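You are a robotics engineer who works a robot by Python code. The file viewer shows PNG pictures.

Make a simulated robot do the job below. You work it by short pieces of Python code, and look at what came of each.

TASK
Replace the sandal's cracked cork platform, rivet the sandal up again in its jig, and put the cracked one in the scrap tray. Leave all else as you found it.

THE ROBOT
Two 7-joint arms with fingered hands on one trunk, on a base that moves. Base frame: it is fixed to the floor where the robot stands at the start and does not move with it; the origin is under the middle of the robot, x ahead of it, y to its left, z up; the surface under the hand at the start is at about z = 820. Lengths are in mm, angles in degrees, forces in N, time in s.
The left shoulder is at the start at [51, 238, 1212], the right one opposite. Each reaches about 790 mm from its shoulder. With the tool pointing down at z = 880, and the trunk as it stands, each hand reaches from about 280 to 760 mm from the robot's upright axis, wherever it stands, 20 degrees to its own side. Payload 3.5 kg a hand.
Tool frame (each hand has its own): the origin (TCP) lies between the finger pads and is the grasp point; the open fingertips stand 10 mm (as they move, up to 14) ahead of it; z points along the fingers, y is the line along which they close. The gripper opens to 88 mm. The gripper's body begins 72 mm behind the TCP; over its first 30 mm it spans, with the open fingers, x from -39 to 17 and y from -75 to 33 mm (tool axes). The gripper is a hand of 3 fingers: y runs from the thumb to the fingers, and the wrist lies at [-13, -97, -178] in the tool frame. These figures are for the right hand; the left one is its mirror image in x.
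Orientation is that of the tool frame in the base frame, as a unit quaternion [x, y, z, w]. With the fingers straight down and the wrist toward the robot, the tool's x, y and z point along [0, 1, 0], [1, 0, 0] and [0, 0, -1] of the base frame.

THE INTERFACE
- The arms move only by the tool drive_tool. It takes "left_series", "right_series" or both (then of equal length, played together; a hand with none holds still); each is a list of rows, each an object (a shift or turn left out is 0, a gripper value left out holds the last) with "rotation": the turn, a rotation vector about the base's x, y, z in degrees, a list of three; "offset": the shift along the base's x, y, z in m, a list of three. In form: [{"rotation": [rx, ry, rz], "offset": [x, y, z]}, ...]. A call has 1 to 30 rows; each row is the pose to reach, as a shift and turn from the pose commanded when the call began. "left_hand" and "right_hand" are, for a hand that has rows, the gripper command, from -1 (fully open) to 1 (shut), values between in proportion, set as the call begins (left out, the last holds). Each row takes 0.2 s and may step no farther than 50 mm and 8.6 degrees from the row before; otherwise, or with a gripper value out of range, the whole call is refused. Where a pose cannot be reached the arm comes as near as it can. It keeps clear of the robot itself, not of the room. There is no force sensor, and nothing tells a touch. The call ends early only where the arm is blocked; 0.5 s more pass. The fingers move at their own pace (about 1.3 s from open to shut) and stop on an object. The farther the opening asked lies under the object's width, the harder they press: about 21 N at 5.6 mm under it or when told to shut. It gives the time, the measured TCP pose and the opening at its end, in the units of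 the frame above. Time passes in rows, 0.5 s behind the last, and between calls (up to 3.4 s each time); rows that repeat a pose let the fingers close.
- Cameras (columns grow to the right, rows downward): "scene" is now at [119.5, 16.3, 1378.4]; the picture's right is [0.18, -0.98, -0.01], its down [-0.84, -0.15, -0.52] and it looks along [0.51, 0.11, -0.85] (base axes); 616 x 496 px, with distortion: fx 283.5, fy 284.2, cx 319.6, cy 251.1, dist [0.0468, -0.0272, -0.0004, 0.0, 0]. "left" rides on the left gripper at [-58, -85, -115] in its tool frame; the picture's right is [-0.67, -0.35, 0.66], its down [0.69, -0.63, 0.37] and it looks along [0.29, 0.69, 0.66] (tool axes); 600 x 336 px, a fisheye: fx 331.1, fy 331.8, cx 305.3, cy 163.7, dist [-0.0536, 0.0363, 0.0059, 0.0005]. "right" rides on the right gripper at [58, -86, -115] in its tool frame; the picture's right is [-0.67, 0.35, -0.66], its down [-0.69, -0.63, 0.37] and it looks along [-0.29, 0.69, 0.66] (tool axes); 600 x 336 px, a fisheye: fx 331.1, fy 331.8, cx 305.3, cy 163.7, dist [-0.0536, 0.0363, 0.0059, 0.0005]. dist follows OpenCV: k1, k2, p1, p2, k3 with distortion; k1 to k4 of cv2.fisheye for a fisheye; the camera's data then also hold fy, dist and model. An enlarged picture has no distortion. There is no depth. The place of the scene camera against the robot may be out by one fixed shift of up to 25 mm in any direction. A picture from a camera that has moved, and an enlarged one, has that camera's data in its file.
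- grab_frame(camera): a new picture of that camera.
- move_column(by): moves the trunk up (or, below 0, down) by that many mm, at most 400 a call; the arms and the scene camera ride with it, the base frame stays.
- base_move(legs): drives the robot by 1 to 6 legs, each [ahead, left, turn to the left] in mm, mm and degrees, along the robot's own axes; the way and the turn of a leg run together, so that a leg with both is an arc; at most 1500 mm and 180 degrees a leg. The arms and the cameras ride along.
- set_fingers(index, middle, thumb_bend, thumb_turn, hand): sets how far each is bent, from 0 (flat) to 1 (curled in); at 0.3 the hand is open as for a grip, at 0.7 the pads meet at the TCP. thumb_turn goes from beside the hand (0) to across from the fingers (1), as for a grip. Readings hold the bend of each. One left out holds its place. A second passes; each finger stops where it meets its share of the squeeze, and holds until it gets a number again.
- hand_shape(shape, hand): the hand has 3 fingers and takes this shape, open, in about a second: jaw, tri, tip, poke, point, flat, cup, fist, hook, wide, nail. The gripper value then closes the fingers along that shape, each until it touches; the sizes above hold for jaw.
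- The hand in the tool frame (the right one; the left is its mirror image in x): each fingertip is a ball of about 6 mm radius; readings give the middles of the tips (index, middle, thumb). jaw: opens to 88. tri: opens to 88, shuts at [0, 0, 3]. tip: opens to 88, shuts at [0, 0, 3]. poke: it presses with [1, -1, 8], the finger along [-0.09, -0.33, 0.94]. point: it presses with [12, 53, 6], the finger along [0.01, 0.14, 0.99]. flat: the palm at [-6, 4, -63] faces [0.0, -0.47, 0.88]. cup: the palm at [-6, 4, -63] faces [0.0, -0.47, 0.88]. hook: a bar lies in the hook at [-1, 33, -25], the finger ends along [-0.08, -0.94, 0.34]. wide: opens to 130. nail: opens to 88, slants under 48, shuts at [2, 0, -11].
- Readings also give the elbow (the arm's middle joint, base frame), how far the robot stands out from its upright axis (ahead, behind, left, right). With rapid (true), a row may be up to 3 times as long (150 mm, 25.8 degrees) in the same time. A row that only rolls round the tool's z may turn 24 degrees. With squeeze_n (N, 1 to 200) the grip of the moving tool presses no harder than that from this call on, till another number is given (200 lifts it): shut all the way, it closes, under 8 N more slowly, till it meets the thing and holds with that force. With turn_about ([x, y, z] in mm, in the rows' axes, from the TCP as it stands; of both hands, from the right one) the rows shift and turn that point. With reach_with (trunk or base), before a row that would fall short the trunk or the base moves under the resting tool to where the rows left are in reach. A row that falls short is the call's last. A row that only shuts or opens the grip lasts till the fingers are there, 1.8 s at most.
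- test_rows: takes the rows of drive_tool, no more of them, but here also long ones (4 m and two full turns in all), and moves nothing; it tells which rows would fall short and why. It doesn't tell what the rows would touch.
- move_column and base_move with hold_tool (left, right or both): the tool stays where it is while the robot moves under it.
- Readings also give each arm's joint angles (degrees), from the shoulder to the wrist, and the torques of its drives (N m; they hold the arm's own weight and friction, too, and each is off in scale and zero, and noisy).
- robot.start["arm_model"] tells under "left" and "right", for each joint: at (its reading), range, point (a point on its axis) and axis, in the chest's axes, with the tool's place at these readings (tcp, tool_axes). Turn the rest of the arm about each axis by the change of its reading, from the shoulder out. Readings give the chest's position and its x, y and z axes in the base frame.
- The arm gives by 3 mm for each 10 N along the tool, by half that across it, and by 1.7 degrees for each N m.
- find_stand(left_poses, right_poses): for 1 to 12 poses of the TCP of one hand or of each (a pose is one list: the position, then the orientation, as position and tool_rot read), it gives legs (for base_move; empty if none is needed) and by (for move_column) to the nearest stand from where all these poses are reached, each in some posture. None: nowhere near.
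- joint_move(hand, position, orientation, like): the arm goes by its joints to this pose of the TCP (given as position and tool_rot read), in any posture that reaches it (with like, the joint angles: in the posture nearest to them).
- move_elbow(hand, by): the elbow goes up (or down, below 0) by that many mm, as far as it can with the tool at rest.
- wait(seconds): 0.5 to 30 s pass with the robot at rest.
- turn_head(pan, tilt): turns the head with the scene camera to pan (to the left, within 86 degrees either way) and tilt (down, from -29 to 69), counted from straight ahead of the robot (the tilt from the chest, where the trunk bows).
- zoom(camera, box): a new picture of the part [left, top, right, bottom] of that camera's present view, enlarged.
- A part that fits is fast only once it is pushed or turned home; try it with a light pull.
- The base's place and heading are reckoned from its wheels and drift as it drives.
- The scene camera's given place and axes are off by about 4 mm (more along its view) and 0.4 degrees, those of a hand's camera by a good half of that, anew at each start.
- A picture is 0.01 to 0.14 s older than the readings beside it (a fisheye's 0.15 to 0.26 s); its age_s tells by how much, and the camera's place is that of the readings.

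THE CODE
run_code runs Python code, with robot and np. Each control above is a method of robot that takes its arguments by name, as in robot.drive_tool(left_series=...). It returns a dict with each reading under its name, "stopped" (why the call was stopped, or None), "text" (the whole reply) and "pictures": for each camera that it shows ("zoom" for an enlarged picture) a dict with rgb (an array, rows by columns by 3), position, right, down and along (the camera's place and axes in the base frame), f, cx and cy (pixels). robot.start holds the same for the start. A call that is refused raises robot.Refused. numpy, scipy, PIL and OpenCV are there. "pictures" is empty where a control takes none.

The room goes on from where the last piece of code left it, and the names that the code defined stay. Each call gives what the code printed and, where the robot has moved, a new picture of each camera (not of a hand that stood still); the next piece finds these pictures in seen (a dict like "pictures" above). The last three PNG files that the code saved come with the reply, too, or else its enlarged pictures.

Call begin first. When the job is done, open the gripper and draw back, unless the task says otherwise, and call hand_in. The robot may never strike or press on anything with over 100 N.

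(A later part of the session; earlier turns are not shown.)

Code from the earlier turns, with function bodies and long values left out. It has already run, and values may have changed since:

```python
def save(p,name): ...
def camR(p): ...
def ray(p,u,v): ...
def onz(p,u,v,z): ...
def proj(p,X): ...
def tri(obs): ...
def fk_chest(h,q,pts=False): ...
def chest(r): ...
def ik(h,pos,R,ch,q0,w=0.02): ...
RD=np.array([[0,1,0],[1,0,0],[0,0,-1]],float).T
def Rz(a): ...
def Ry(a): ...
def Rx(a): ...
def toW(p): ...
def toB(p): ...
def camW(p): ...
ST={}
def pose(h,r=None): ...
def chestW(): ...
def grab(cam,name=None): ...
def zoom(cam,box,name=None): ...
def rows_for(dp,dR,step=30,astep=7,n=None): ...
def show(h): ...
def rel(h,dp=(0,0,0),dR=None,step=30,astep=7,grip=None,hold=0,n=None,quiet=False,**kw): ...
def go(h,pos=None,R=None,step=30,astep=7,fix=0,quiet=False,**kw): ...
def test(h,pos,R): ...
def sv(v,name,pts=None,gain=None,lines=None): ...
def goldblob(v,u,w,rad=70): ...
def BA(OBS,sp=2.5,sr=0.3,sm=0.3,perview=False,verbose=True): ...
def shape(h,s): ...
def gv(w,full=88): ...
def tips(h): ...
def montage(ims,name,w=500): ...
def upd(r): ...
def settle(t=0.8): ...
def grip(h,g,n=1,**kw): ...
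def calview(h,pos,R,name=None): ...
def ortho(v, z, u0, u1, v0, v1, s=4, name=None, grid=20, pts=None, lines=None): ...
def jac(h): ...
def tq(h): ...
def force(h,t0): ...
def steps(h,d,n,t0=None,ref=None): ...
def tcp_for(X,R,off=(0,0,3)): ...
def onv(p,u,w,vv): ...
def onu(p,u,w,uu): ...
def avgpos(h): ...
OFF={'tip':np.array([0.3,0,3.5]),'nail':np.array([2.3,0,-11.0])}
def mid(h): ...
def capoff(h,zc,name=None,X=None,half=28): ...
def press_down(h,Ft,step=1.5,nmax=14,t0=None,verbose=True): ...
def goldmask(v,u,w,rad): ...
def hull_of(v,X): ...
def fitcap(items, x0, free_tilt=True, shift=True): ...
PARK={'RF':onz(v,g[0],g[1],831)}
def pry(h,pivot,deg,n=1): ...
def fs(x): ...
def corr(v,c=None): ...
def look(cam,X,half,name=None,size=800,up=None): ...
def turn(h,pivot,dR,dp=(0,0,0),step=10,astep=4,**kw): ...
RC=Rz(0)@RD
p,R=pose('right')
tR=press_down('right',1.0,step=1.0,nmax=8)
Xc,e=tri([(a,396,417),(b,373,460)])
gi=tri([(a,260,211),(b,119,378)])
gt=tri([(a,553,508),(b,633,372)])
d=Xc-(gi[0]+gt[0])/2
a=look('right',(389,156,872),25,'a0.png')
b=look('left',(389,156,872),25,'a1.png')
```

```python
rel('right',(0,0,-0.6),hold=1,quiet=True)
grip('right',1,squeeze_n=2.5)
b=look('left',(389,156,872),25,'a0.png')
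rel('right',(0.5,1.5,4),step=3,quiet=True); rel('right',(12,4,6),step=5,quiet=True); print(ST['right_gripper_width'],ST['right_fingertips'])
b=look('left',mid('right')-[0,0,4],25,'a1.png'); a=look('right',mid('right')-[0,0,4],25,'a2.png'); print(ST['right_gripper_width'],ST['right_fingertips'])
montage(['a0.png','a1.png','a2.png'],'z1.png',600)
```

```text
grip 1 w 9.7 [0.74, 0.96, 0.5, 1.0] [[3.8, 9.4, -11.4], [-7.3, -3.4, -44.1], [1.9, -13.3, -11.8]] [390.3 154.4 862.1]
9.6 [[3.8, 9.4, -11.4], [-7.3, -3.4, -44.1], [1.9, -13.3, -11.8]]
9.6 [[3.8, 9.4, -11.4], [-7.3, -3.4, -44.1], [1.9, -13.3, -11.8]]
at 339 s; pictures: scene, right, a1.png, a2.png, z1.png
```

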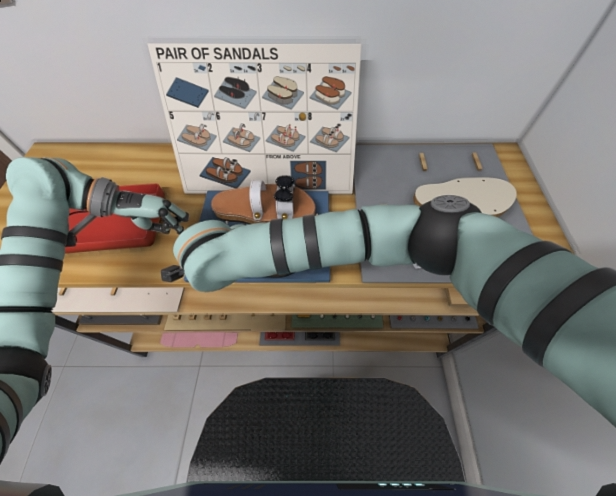

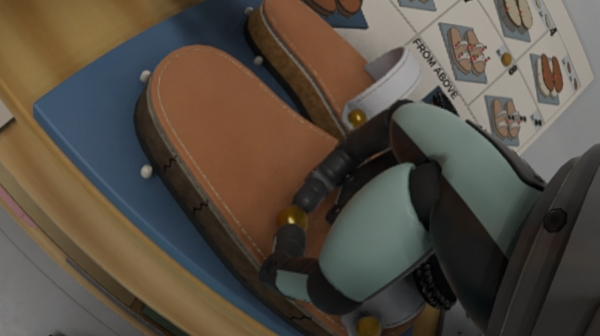

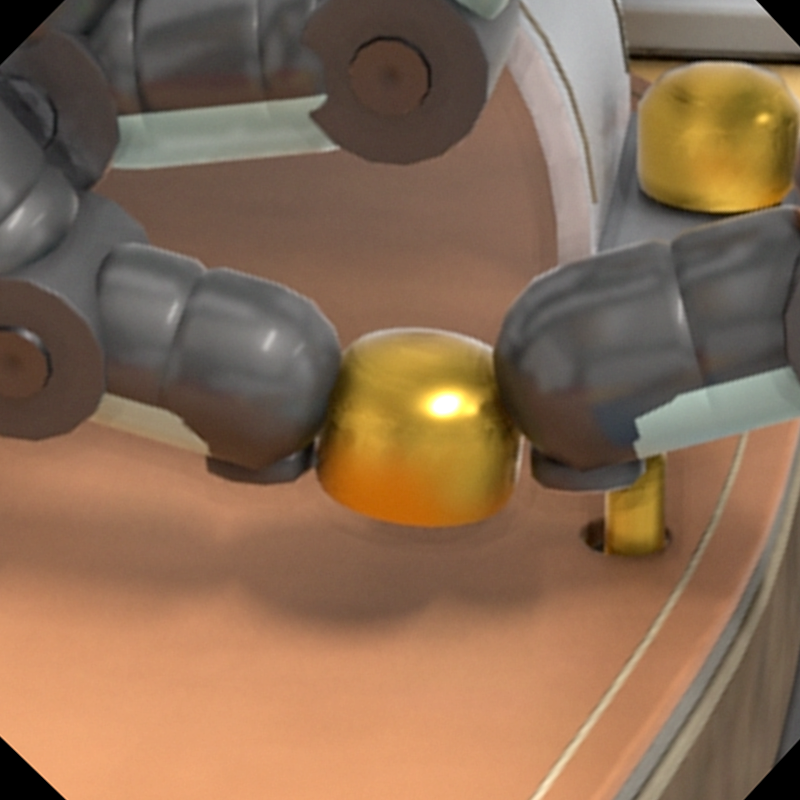

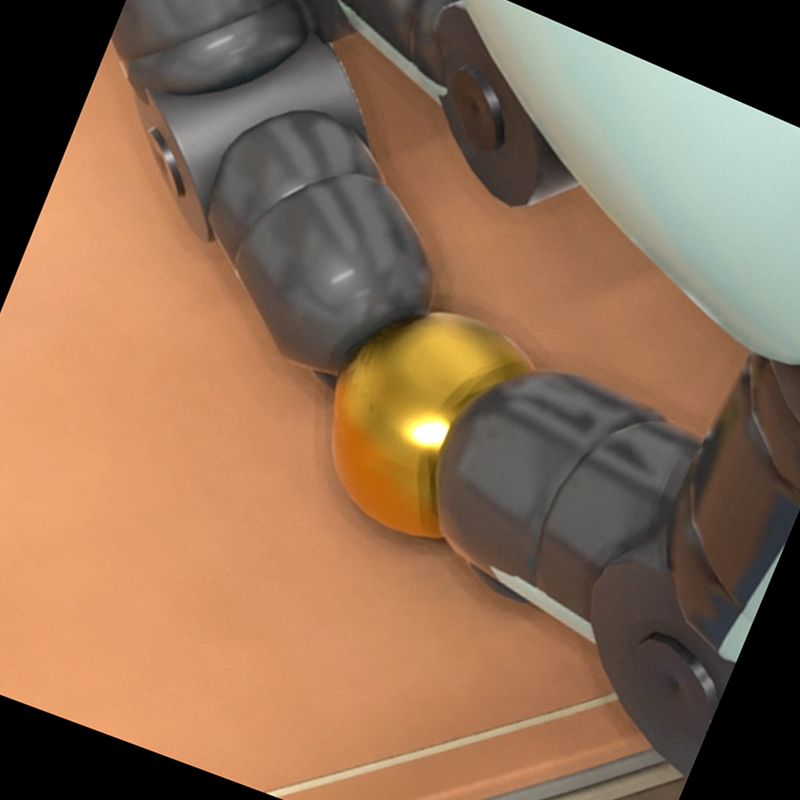

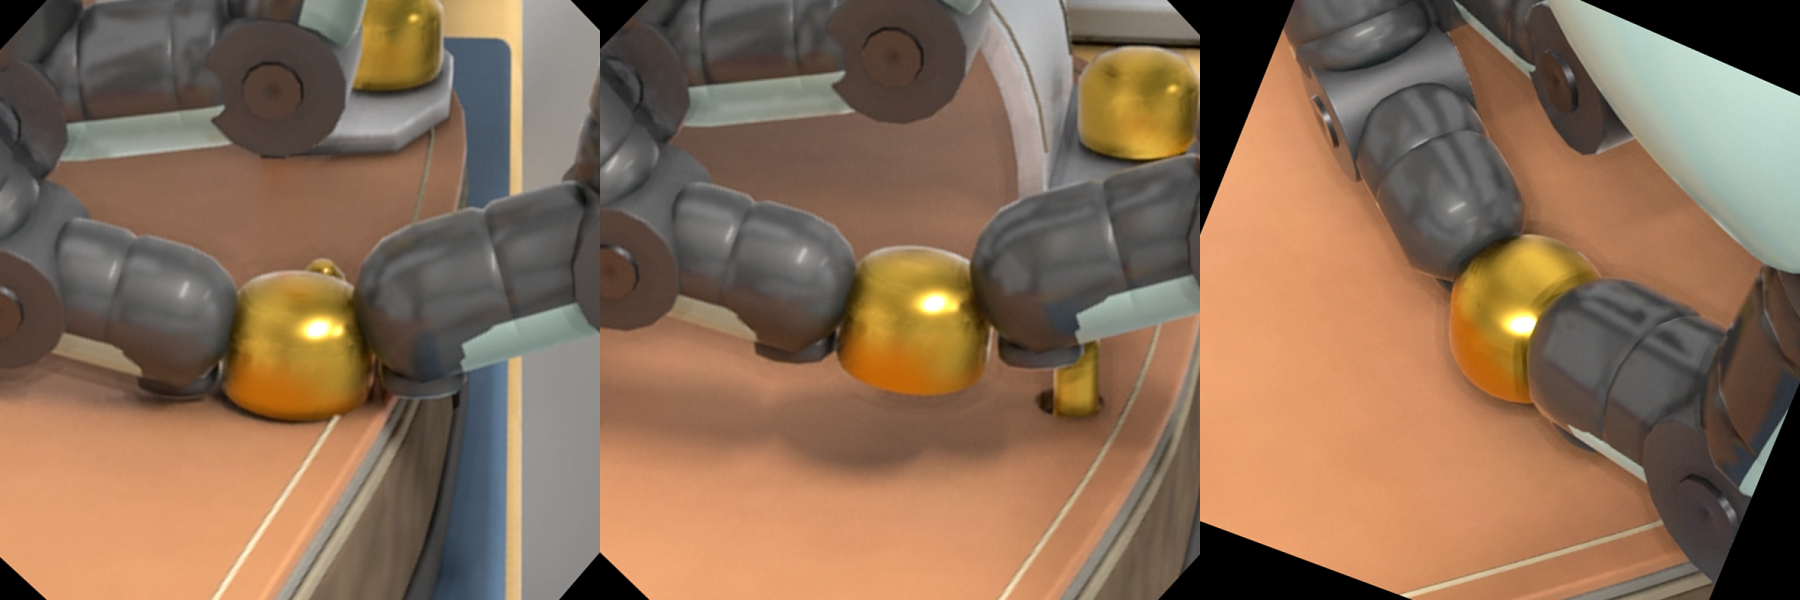

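```python
def put_cap(u,v_,R,name='z1.png',zmat=822.5):
    go('right',(u,v_,870),R,step=30,quiet=True)
    go('right',(u,v_,zmat+9),R,step=15,quiet=True); print('w',ST['right_gripper_width'])
    rel('right',(0,0,-4),hold=1,quiet=True)
    t=press_down('right',1.6,step=1.2,nmax=8)
    rel('right',(0,0,1.2),hold=1,quiet=True)
    grip('right',gv(19))
    m=mid('right'); v=look('right',m-[0,0,3],25,name); g=goldblob(v,400,400,300); X=onz(v,g[0],g[1],830.8); print('parked',X,'mid',mid('right'))
    rel('right',(0,0,20),step=7,quiet=True)
    return X
rel('right',(20,5,62),step=20,quiet=True)
go('right',(448,-137,940),RC,step=35); print(ST['right_gripper_width'])
PARK['RN']=put_cap(448,-137,RC)
rel('right',(0,0,90))
```

```text
right pos [ 448.4 -137.5  939.2] rot [-0.   0.2  0.3] w 9.2 elbow [ 271. -428. 1133.] q [60.7, 55.6, -66.3, 125.0, 66.0, -99.3, 113.2] chestz 1207.1 stopped None
9.2
w 7.3
  right 0 [ 447.6 -137.5  828.4] [-0.7 -0.   0.9]
  right 1 [ 447.2 -136.9  827.6] [0.5 0.3 1.2]
  right 2 [ 447.2 -137.   825.9] [0.1 0.6 2.7]
grip 0.568 w 19.5 [0.71, 0.93, 0.5, 1.0] [[1.7, 14.0, -10.6], [-7.3, -2.9, -39.4], [0.9, -16.9, -12.6]] [ 447.7 -138.6  827.3]
parked [ 444.96 -135.66  830.8 ] mid [ 447.69 -136.27  838.3 ]
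right pos [ 447.  -137.5  935.5] rot [-0.1 -0.1  0.4] w 19.5 elbow [ 271. -426. 1131.] q [60.2, 55.3, -66.3, 125.1, 65.2, -99.6, 113.4] chestz 1205.9 stopped None
at 352 s; pictures: scene, right, z1.png
```

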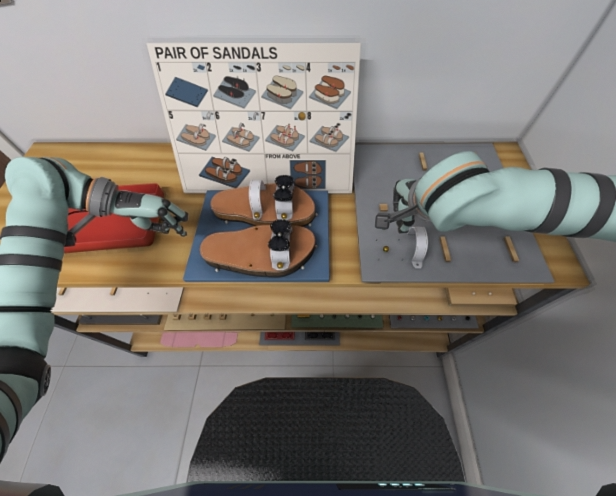

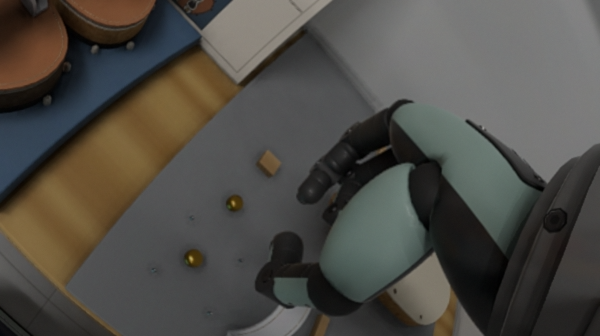

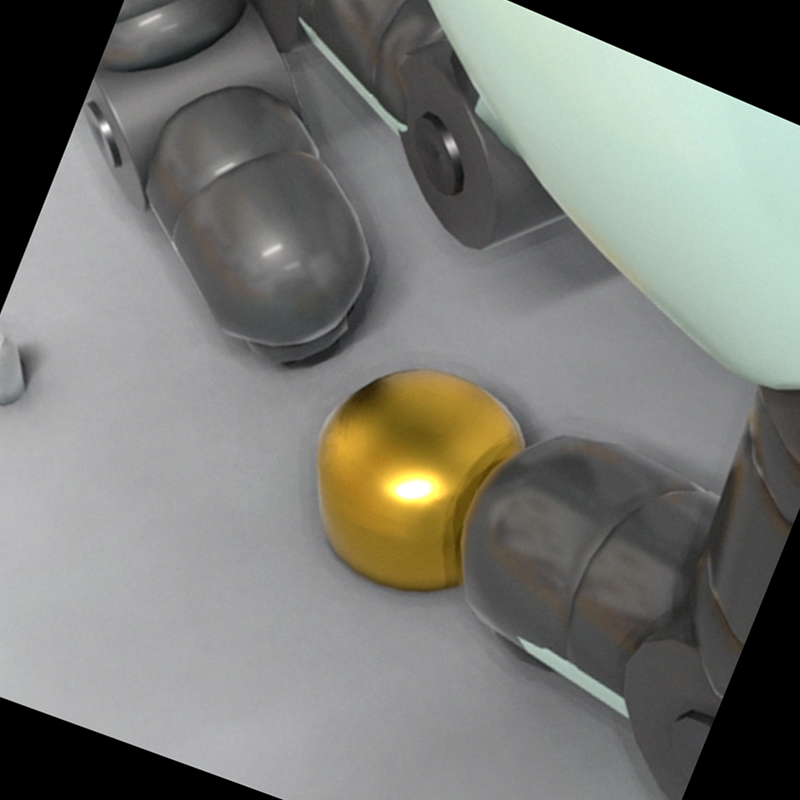

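```python
go('left',(440,230,945),Rx(-8)@Rz(-85)@RD)
shape('left','jaw'); grip('left',1,squeeze_n=200)
RLJ=Rx(-8)@Rz(-85)@RD
go('left',(438,165,900),RLJ); go('left',(438,165,880),RLJ,step=8); rel('left',(0,0,-2),hold=1,quiet=True)
tL=tq('left')
for i in range(12):
    rel('left',(0,0,-2),hold=1,quiet=True); F=force('left',tL); print(i,pose('left')[0].round(1),F.round(1),ST['left_fingertips'])
    if F[2]>20: break
v=look('scene',(438,165,885),60); sv(v,'z1.png')
```

```text
left pos [442.3 229.7 947.1] rot [ -6.6  -5.9 -84.7] w 0.0 elbow [183. 405. 999.] q [28.1, 36.5, -1.6, 99.0, 123.1, -119.0, -15.0] chestz 1206.2 stopped None
jaw 79.6 [0.33, 0.36, 0.34, 0.98] [[-3.7, 46.4, 3.0], [8.6, 43.2, 4.8], [0.0, -47.7, 2.1]]
grip 1 w 0.2 [0.71, 0.72, 0.73, 1.0] [[-5.1, -1.1, 1.5], [10.1, 0.2, 1.9], [2.2, -0.1, 0.0]] [442.4 229.7 947. ]
left pos [437.5 165.5 900.3] rot [ -6.7  -6.  -84.7] w 0.2 elbow [179. 358. 963.] q [26.0, 25.7, -5.6, 99.5, 109.3, -114.7, -17.6] chestz 1205.8 stopped None
left pos [439.9 166.6 878.5] rot [ -6.3  -6.4 -85.5] w 0.2 elbow [175. 350. 955.] q [24.9, 23.9, -5.4, 96.8, 106.6, -113.4, -22.4] chestz 1205.8 stopped None
0 [439.  164.2 874.9] [ 0.  -0.1  0.1] [[-4.6, -2.4, 2.6], [10.1, 0.2, 1.9], [1.5, 0.8, -0.8]]
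1 [439.4 163.6 873.6] [ 0.8 -0.5  4.1] [[-4.6, -2.4, 2.6], [9.1, 0.0, 1.9], [1.5, 0.8, -0.8]]
2 [439.4 163.2 873.2] [ 3.2 -1.8  9.1] [[-4.6, -2.4, 2.6], [8.3, -1.1, 1.7], [1.5, 0.8, -0.8]]
3 [439.3 163.1 873.1] [ 2.8 -0.4 11.7] [[-4.6, -2.4, 2.6], [8.3, -1.1, 1.7], [1.5, 0.8, -0.8]]
4 [438.5 162.9 873. ] [ 5.6 -2.5 16.6] [[-4.6, -2.4, 2.6], [8.3, -1.1, 1.7], [1.5, 0.8, -0.8]]
5 [438.5 162.8 873. ] [ 5.9 -3.1 18. ] [[-4.6, -2.4, 2.6], [8.8, -0.8, 1.8], [1.5, 0.8, -0.8]]
6 [438.3 162.7 872.9] [ 9.2 -2.3 26.7] [[-4.6, -2.4, 2.6], [9.0, -0.1, 0.8], [1.5, 0.8, -0.8]]
at 367 s; pictures: scene, left, z1.png
```

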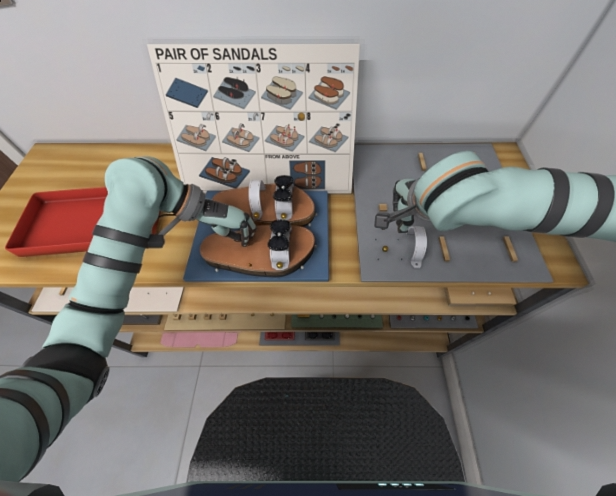

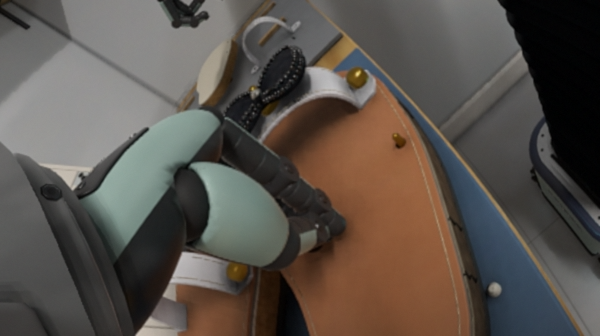

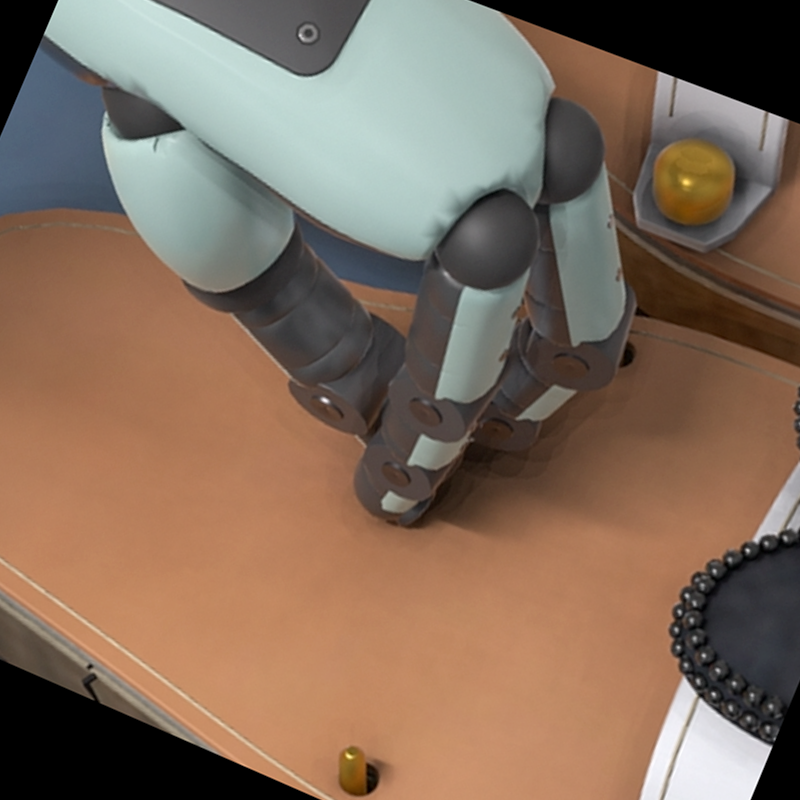

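```python
rel('left',(2,0,0),hold=1,quiet=True); print(force('left',tL))
RFAR=Ry(4)@Rz(90)@RD
go('right',(480,-20,960),RFAR); grip('right',gv(14.5),squeeze_n=200)
test('right',tcp_for((480,87,893),RFAR,OFF['nail']),RFAR)
go('right',tcp_for((481,86.5,940),RFAR,OFF['nail']),RFAR,fix=1)
capoff('right',870,'z1.png',X=(477,87,880),half=45)
```

```text
[ 4.69 -2.14 25.59]
right pos [481.1 -20.7 961.2] rot [ 3.1  3.1 89.7] w 19.5 elbow [ 329. -343. 1139.] q [70.6, 38.7, -61.8, 84.7, 120.2, -73.9, -16.5] chestz 1207.0 stopped None
grip 0.67 w 14.0 [0.72, 0.93, 0.5, 1.0] [[1.4, 12.4, -10.9], [-6.3, -3.3, -38.9], [1.8, -14.3, -10.9]] [482.7 -19.  959.2]
every row is in reach
right fingertips at the last pose, as now bent (base frame): [[501.0, -34.0, 892.0], [505.0, -53.0, 921.0], [491.0, -59.0, 895.0]]
right pos [483.6  87.2 928.6] rot [ 2.9  3.1 90.2] w 14.0 elbow [ 340. -244. 1123.] q [74.2, 19.7, -64.5, 68.0, 113.6, -70.0, -16.9] chestz 1206.5 stopped None
cap px [387.9 442.7 110.9] dia 13.0 cap [475.67  87.45 870.  ] cap-mid [ -6.36   0.25 -69.93]
at 376 s; pictures: scene, right, z1.png
```

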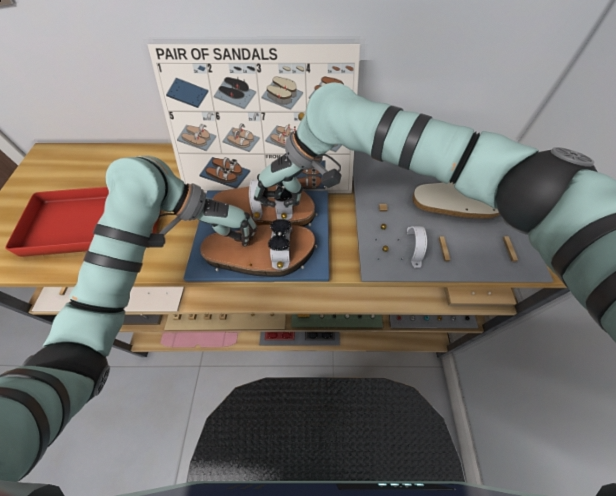

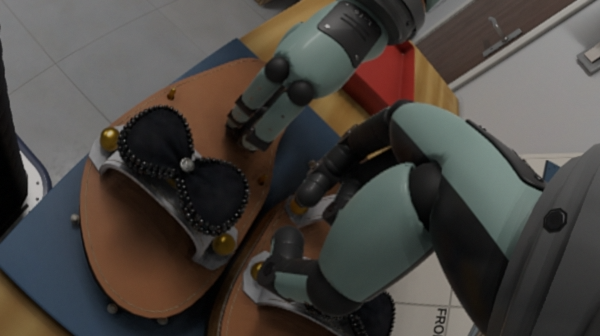

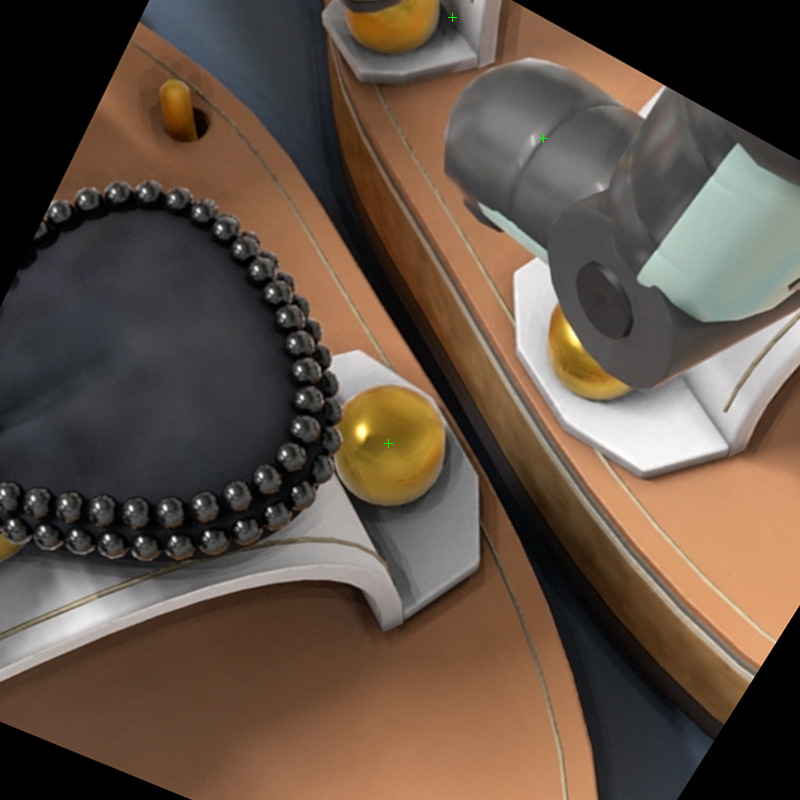

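```python
rel('right',(-3.5,0.2,-50),step=10,hold=1)
capoff('right',870,'z1.png',half=30)
v=look('scene',(478,87,885),55); sv(v,'z2.png')
```

```text
right pos [477.8  85.  878.7] rot [ 3.3  3.2 90.3] w 14.0 elbow [ 334. -237. 1101.] q [70.0, 17.2, -66.4, 63.9, 111.0, -65.6, -22.7] chestz 1208.0 stopped None
cap px [391.1 395.  163.6] dia 12.3 cap [475.92  85.66 870.  ] cap-mid [ -0.43   0.67 -20.13]
at 378 s; pictures: scene, right, z1.png, z2.png
```

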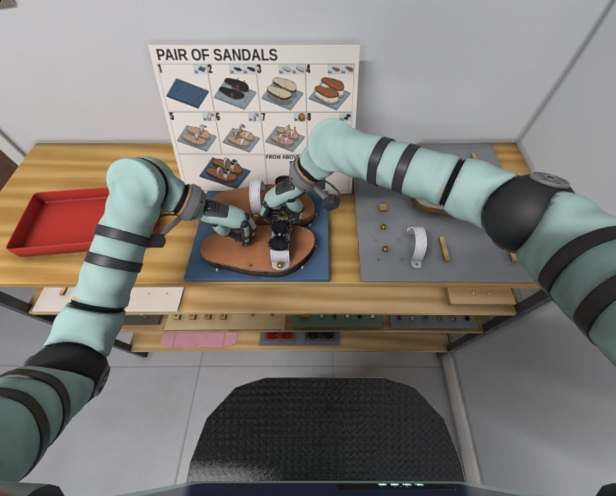

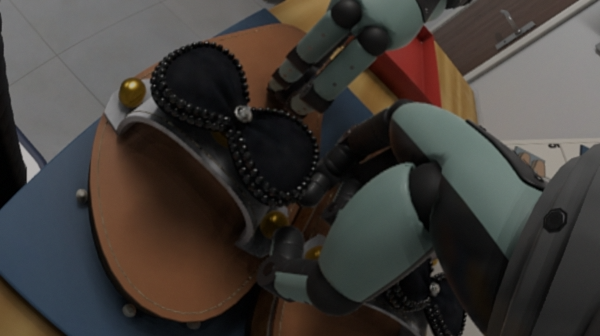

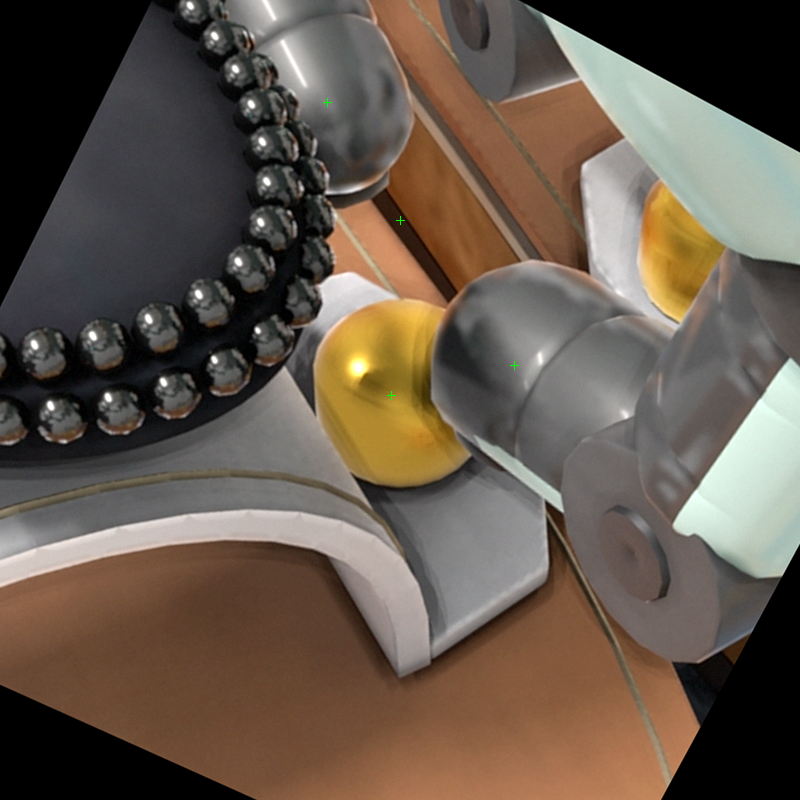

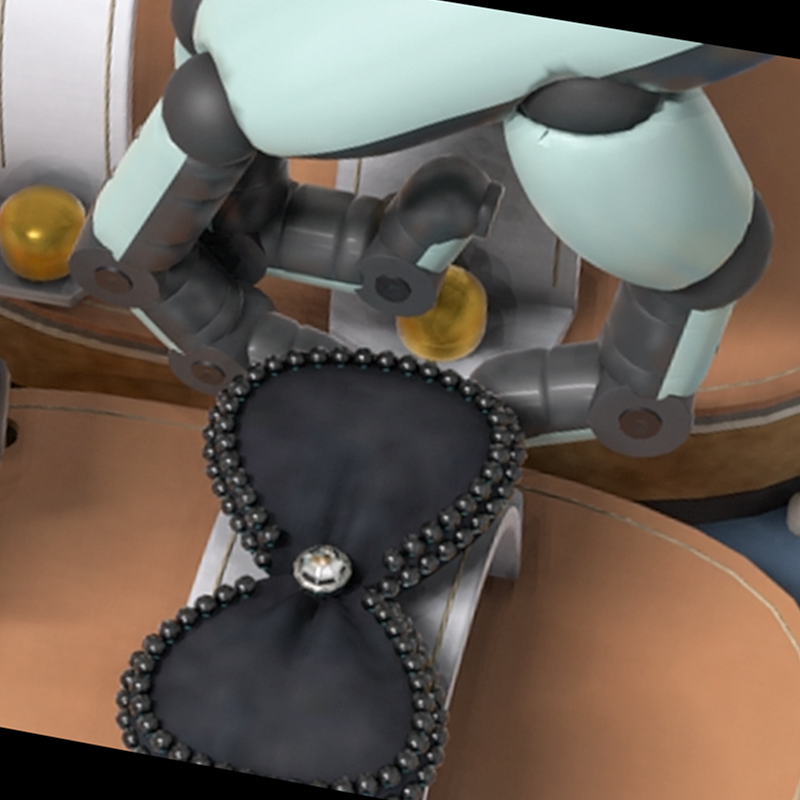

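```python
rel('right',(0.3,0.3,-11),step=5,hold=1)
tR=press_down('right',5,step=1.5,nmax=9)
capoff('right',870,'a0.png',half=20)
grip('right',1,squeeze_n=200); print('   F',force('right',tR).round(1))
G0=look('right',mid('right')-[0,0,2],20,'a1.png')
montage(['a0.png','a1.png'],'z1.png',700)
```

```text
right pos [479.3  85.4 867.5] rot [ 3.   3.3 90.3] w 14.0 elbow [ 328. -233. 1092.] q [69.1, 16.2, -66.4, 62.2, 110.5, -65.0, -24.3] chestz 1208.0 stopped None
  right 0 [478.4  84.8 865.7] [0.2 0.2 0. ]
  right 1 [480.5  86.7 865.4] [-0.1  0.3 -0.2]
  right 2 [477.9  87.4 863.9] [0.  0.  0.3]
  right 3 [479.3  86.3 862.2] [0.4 0.5 0.4]
  right 4 [479.7  86.3 861.7] [-0.   0.2  2.3]
  right 5 [479.6  85.6 862.1] [ 0.7 -0.4  6.2]
cap px [380.  379.7 272. ] dia 13.7 cap [477.79  87.21 870.  ] cap-mid [-0.58  1.57 -3.63]
grip 1 w 8.1 [0.74, 0.99, 0.5, 1.0] [[3.5, 7.9, -10.3], [-7.4, -2.4, -46.7], [2.1, -11.2, -12.3]] [479.8  87.6 861.8]
   F [ 2.1 -0.2  6.4]
at 385 s; pictures: scene, right, a0.png, a1.png, z1.png
```

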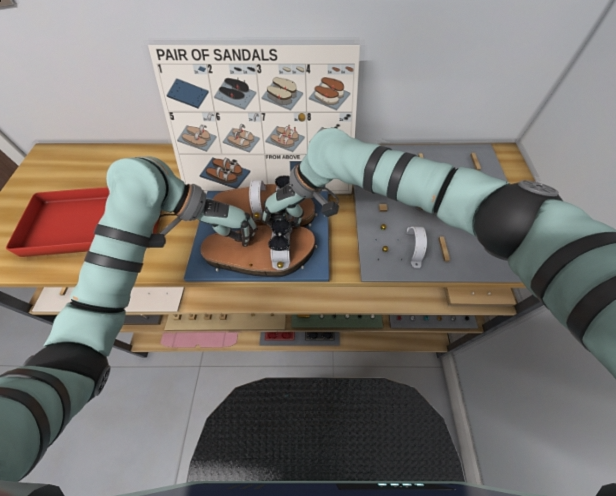

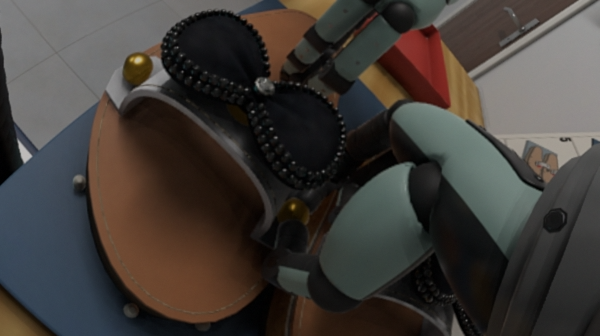

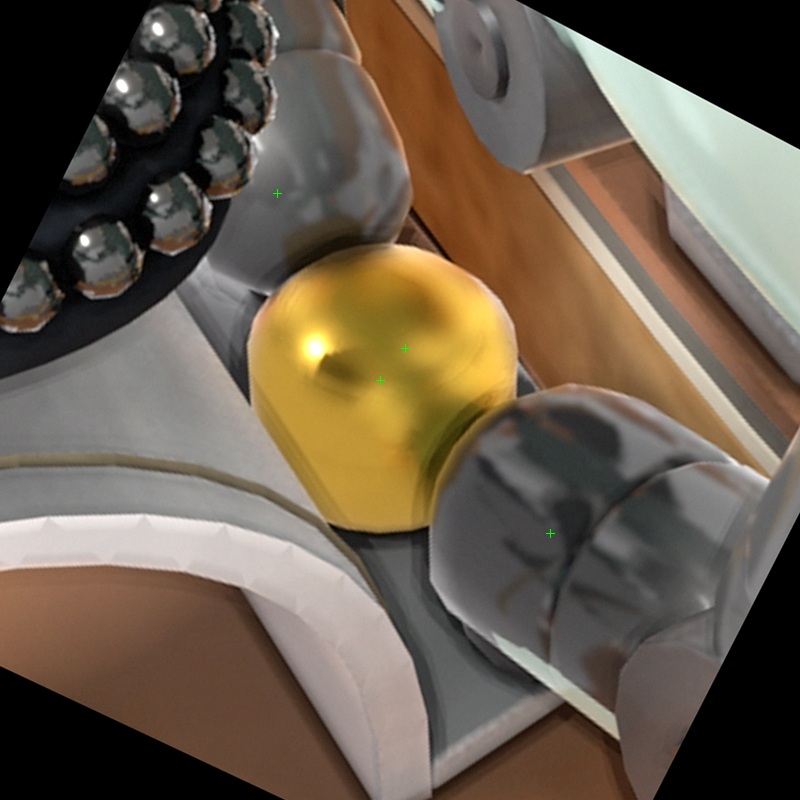

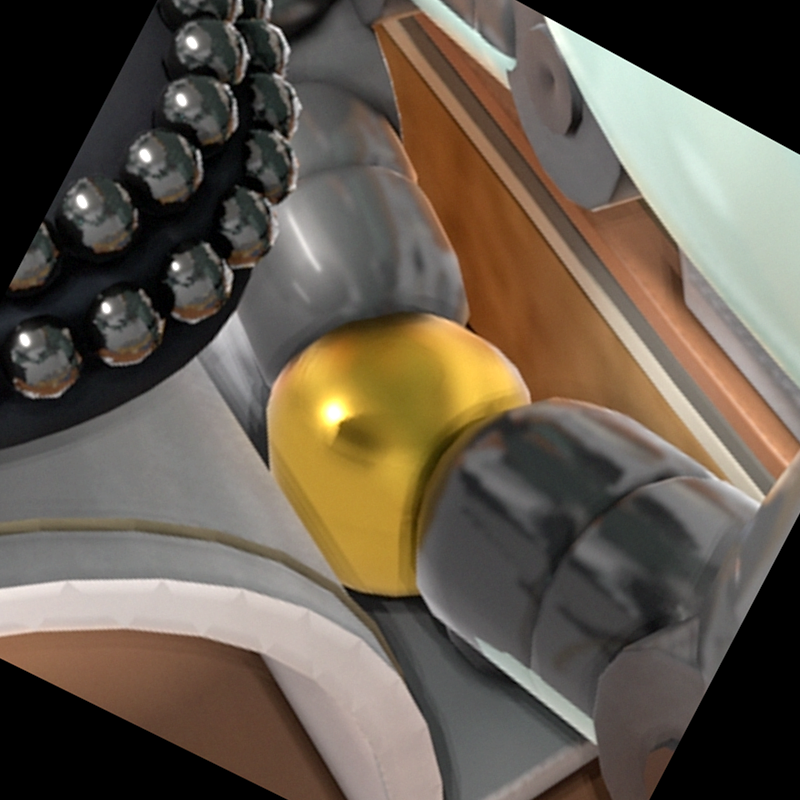

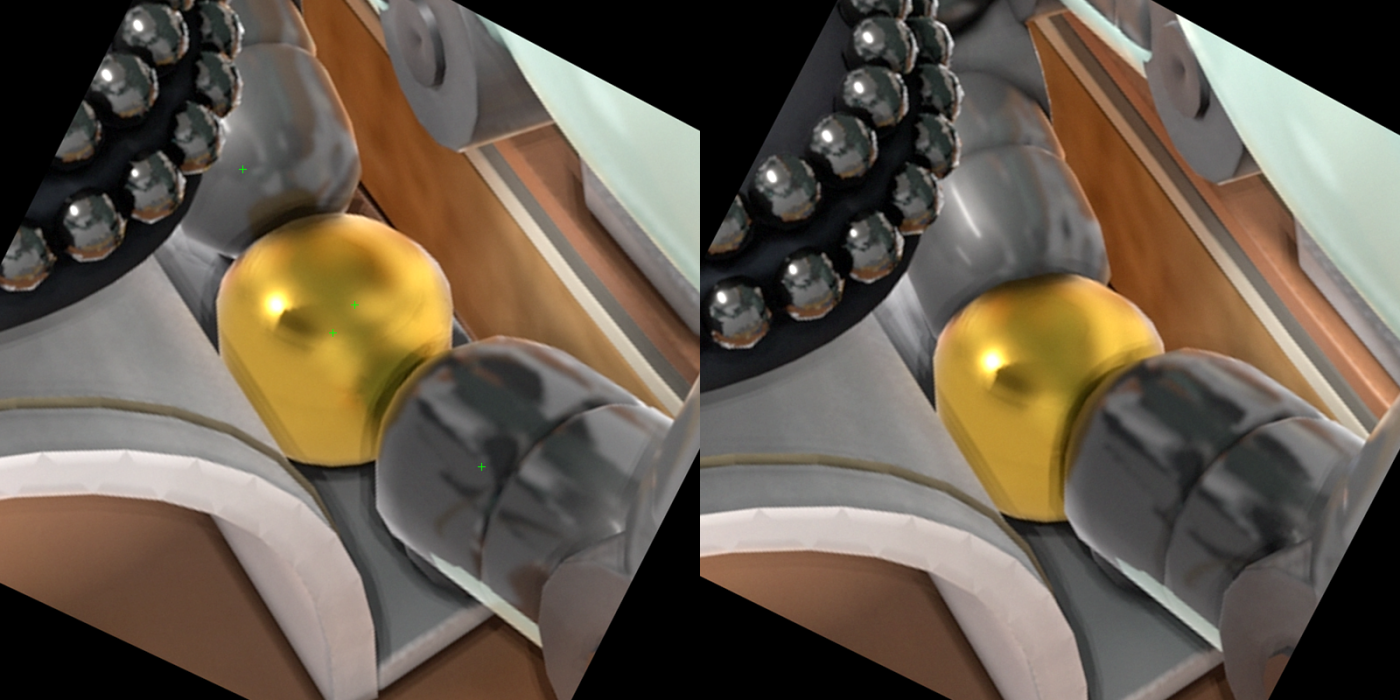

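```python
def tug(h,seq,**kw):
    rows=[dict(offset=[0,0,z/1000]) for z in seq]
    r=upd(robot.drive_tool(**{h+'_series':rows},**kw)); print('tug',pose(h)[0].round(1),'F',force(h,tR).round(1),'w',ST[h+'_gripper_width'],ST[h+'_fingertips'],'L',force('left',tL).round(1),r['stopped'])
tug('right',[13,5])
grip('right',gv(16))
G1=look('right',(477.8,87,871),20,'a0.png')
rel('right',(0,0,12),step=6,hold=1)
G2=look('right',(477.8,87,871),20,'a1.png')
montage(['a0.png','a1.png'],'z1.png',700)
```

```text
tug [482.   86.1 865.8] F [3.9 0.6 0.9] w 2.9 [[4.8, 2.7, -12.7], [-6.7, -1.8, -50.0], [1.5, -6.9, -14.2]] L [ 2.  -4.8 24.8] None
grip 0.636 w 16.3 [0.72, 0.93, 0.5, 1.0] [[2.1, 13.4, -10.4], [-6.6, -3.9, -39.5], [1.2, -15.4, -11.3]] [481.2  85.3 865.1]
right pos [480.1  85.  875.9] rot [ 3.1  3.1 90.2] w 16.3 elbow [ 332. -236. 1094.] q [69.6, 16.7, -66.0, 63.5, 110.4, -65.7, -22.9] chestz 1207.9 stopped None
at 391 s; pictures: scene, right, a0.png, a1.png, z1.png
```

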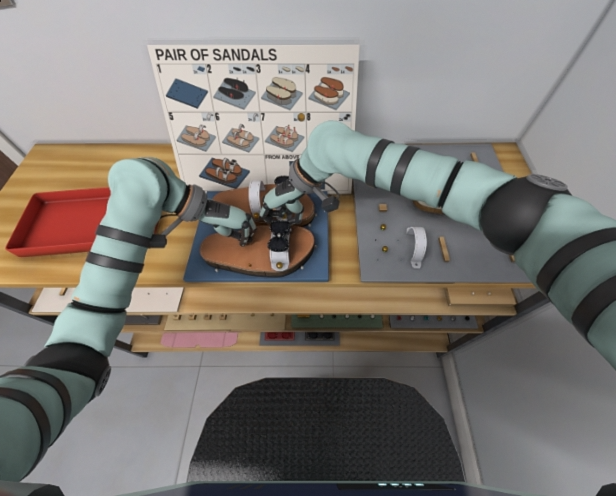

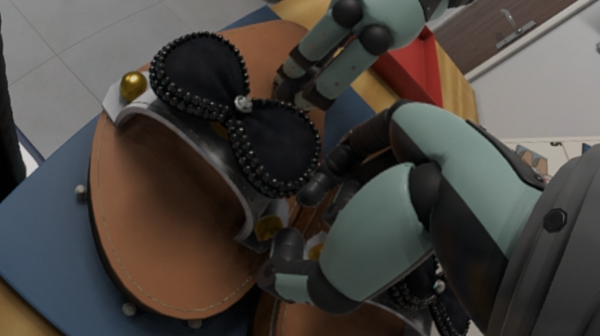

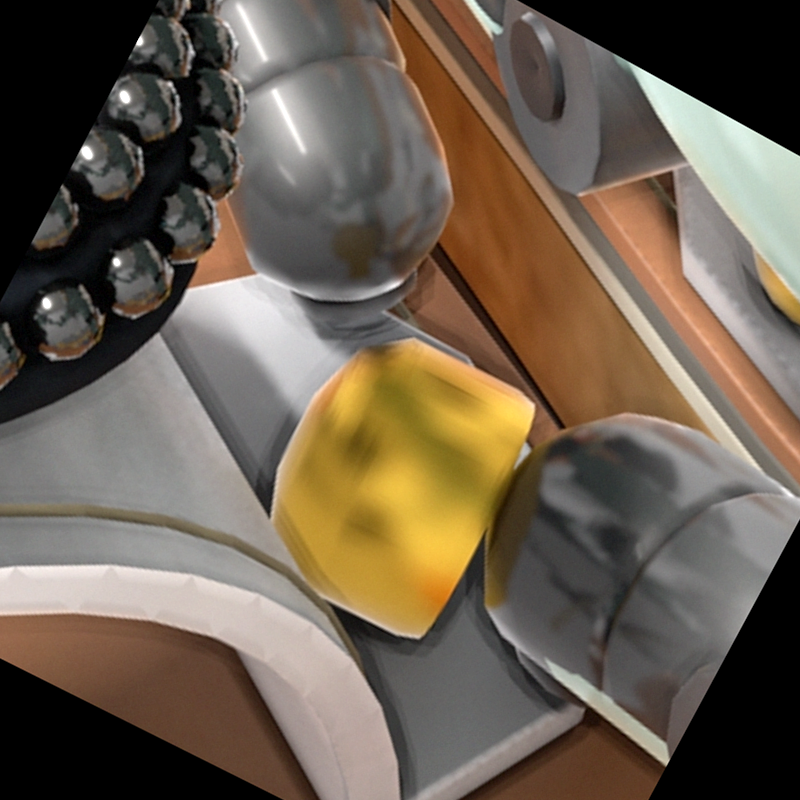

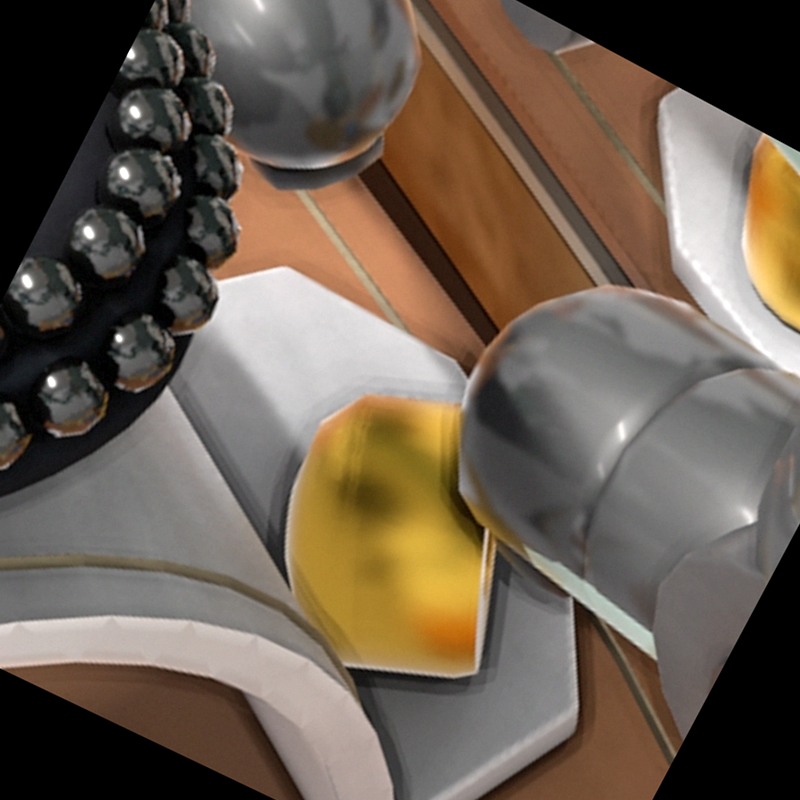

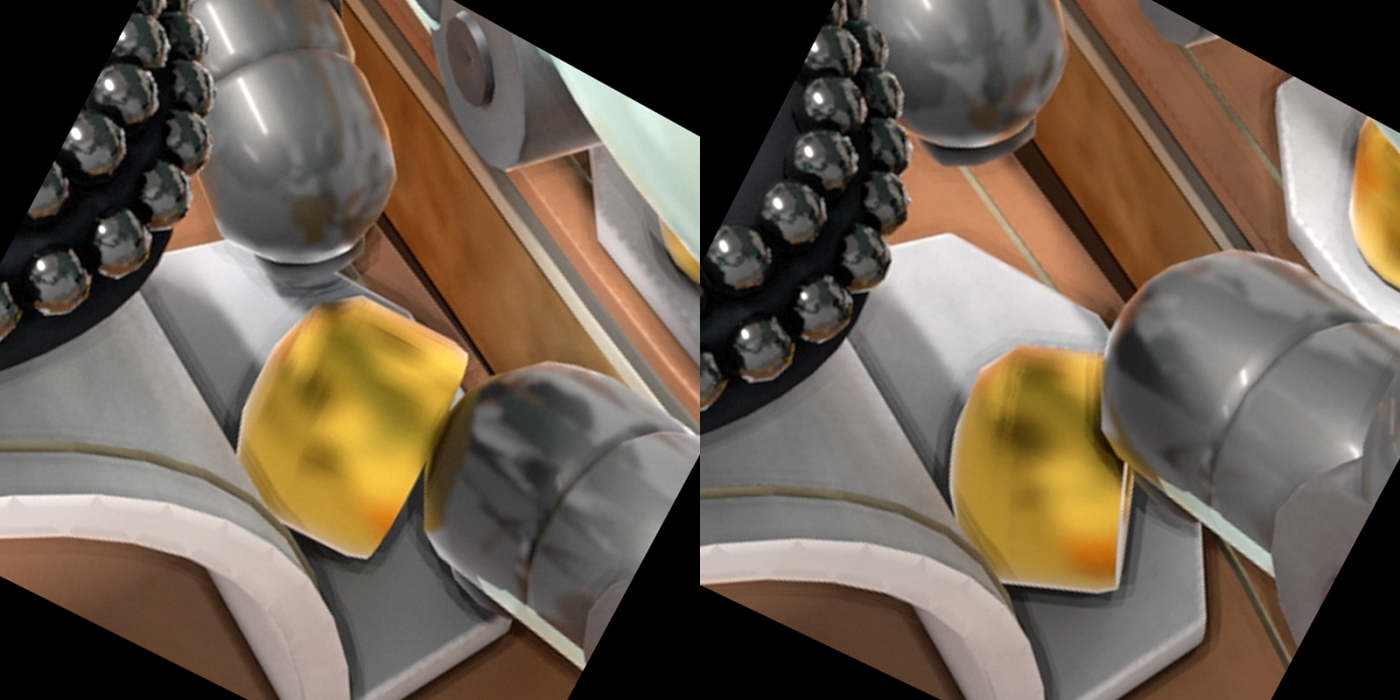

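```python
rel('right',(3,0,45),step=10)
a=look('right',(476,86,871),20); sv(a,'z1.png')
go('right',(520,40,930),Rx(15)@Ry(4)@Rz(95)@RD)
a2=look('right',(476,86,871),20); sv(a2,'z2.png')
```

```text
right pos [483.   85.7 922.2] rot [ 3.1  3.1 90.2] w 16.3 elbow [ 338. -242. 1119.] q [73.6, 19.5, -64.8, 68.0, 113.0, -69.2, -17.3] chestz 1207.9 stopped None
right pos [519.8  38.3 929.2] rot [14.8 -9.5 94.9] w 16.3 elbow [ 323. -272. 1088.] q [65.3, 22.7, -51.5, 60.7, 126.9, -74.4, -42.5] chestz 1207.9 stopped None
at 395 s; pictures: scene, right, z1.png, z2.png
```

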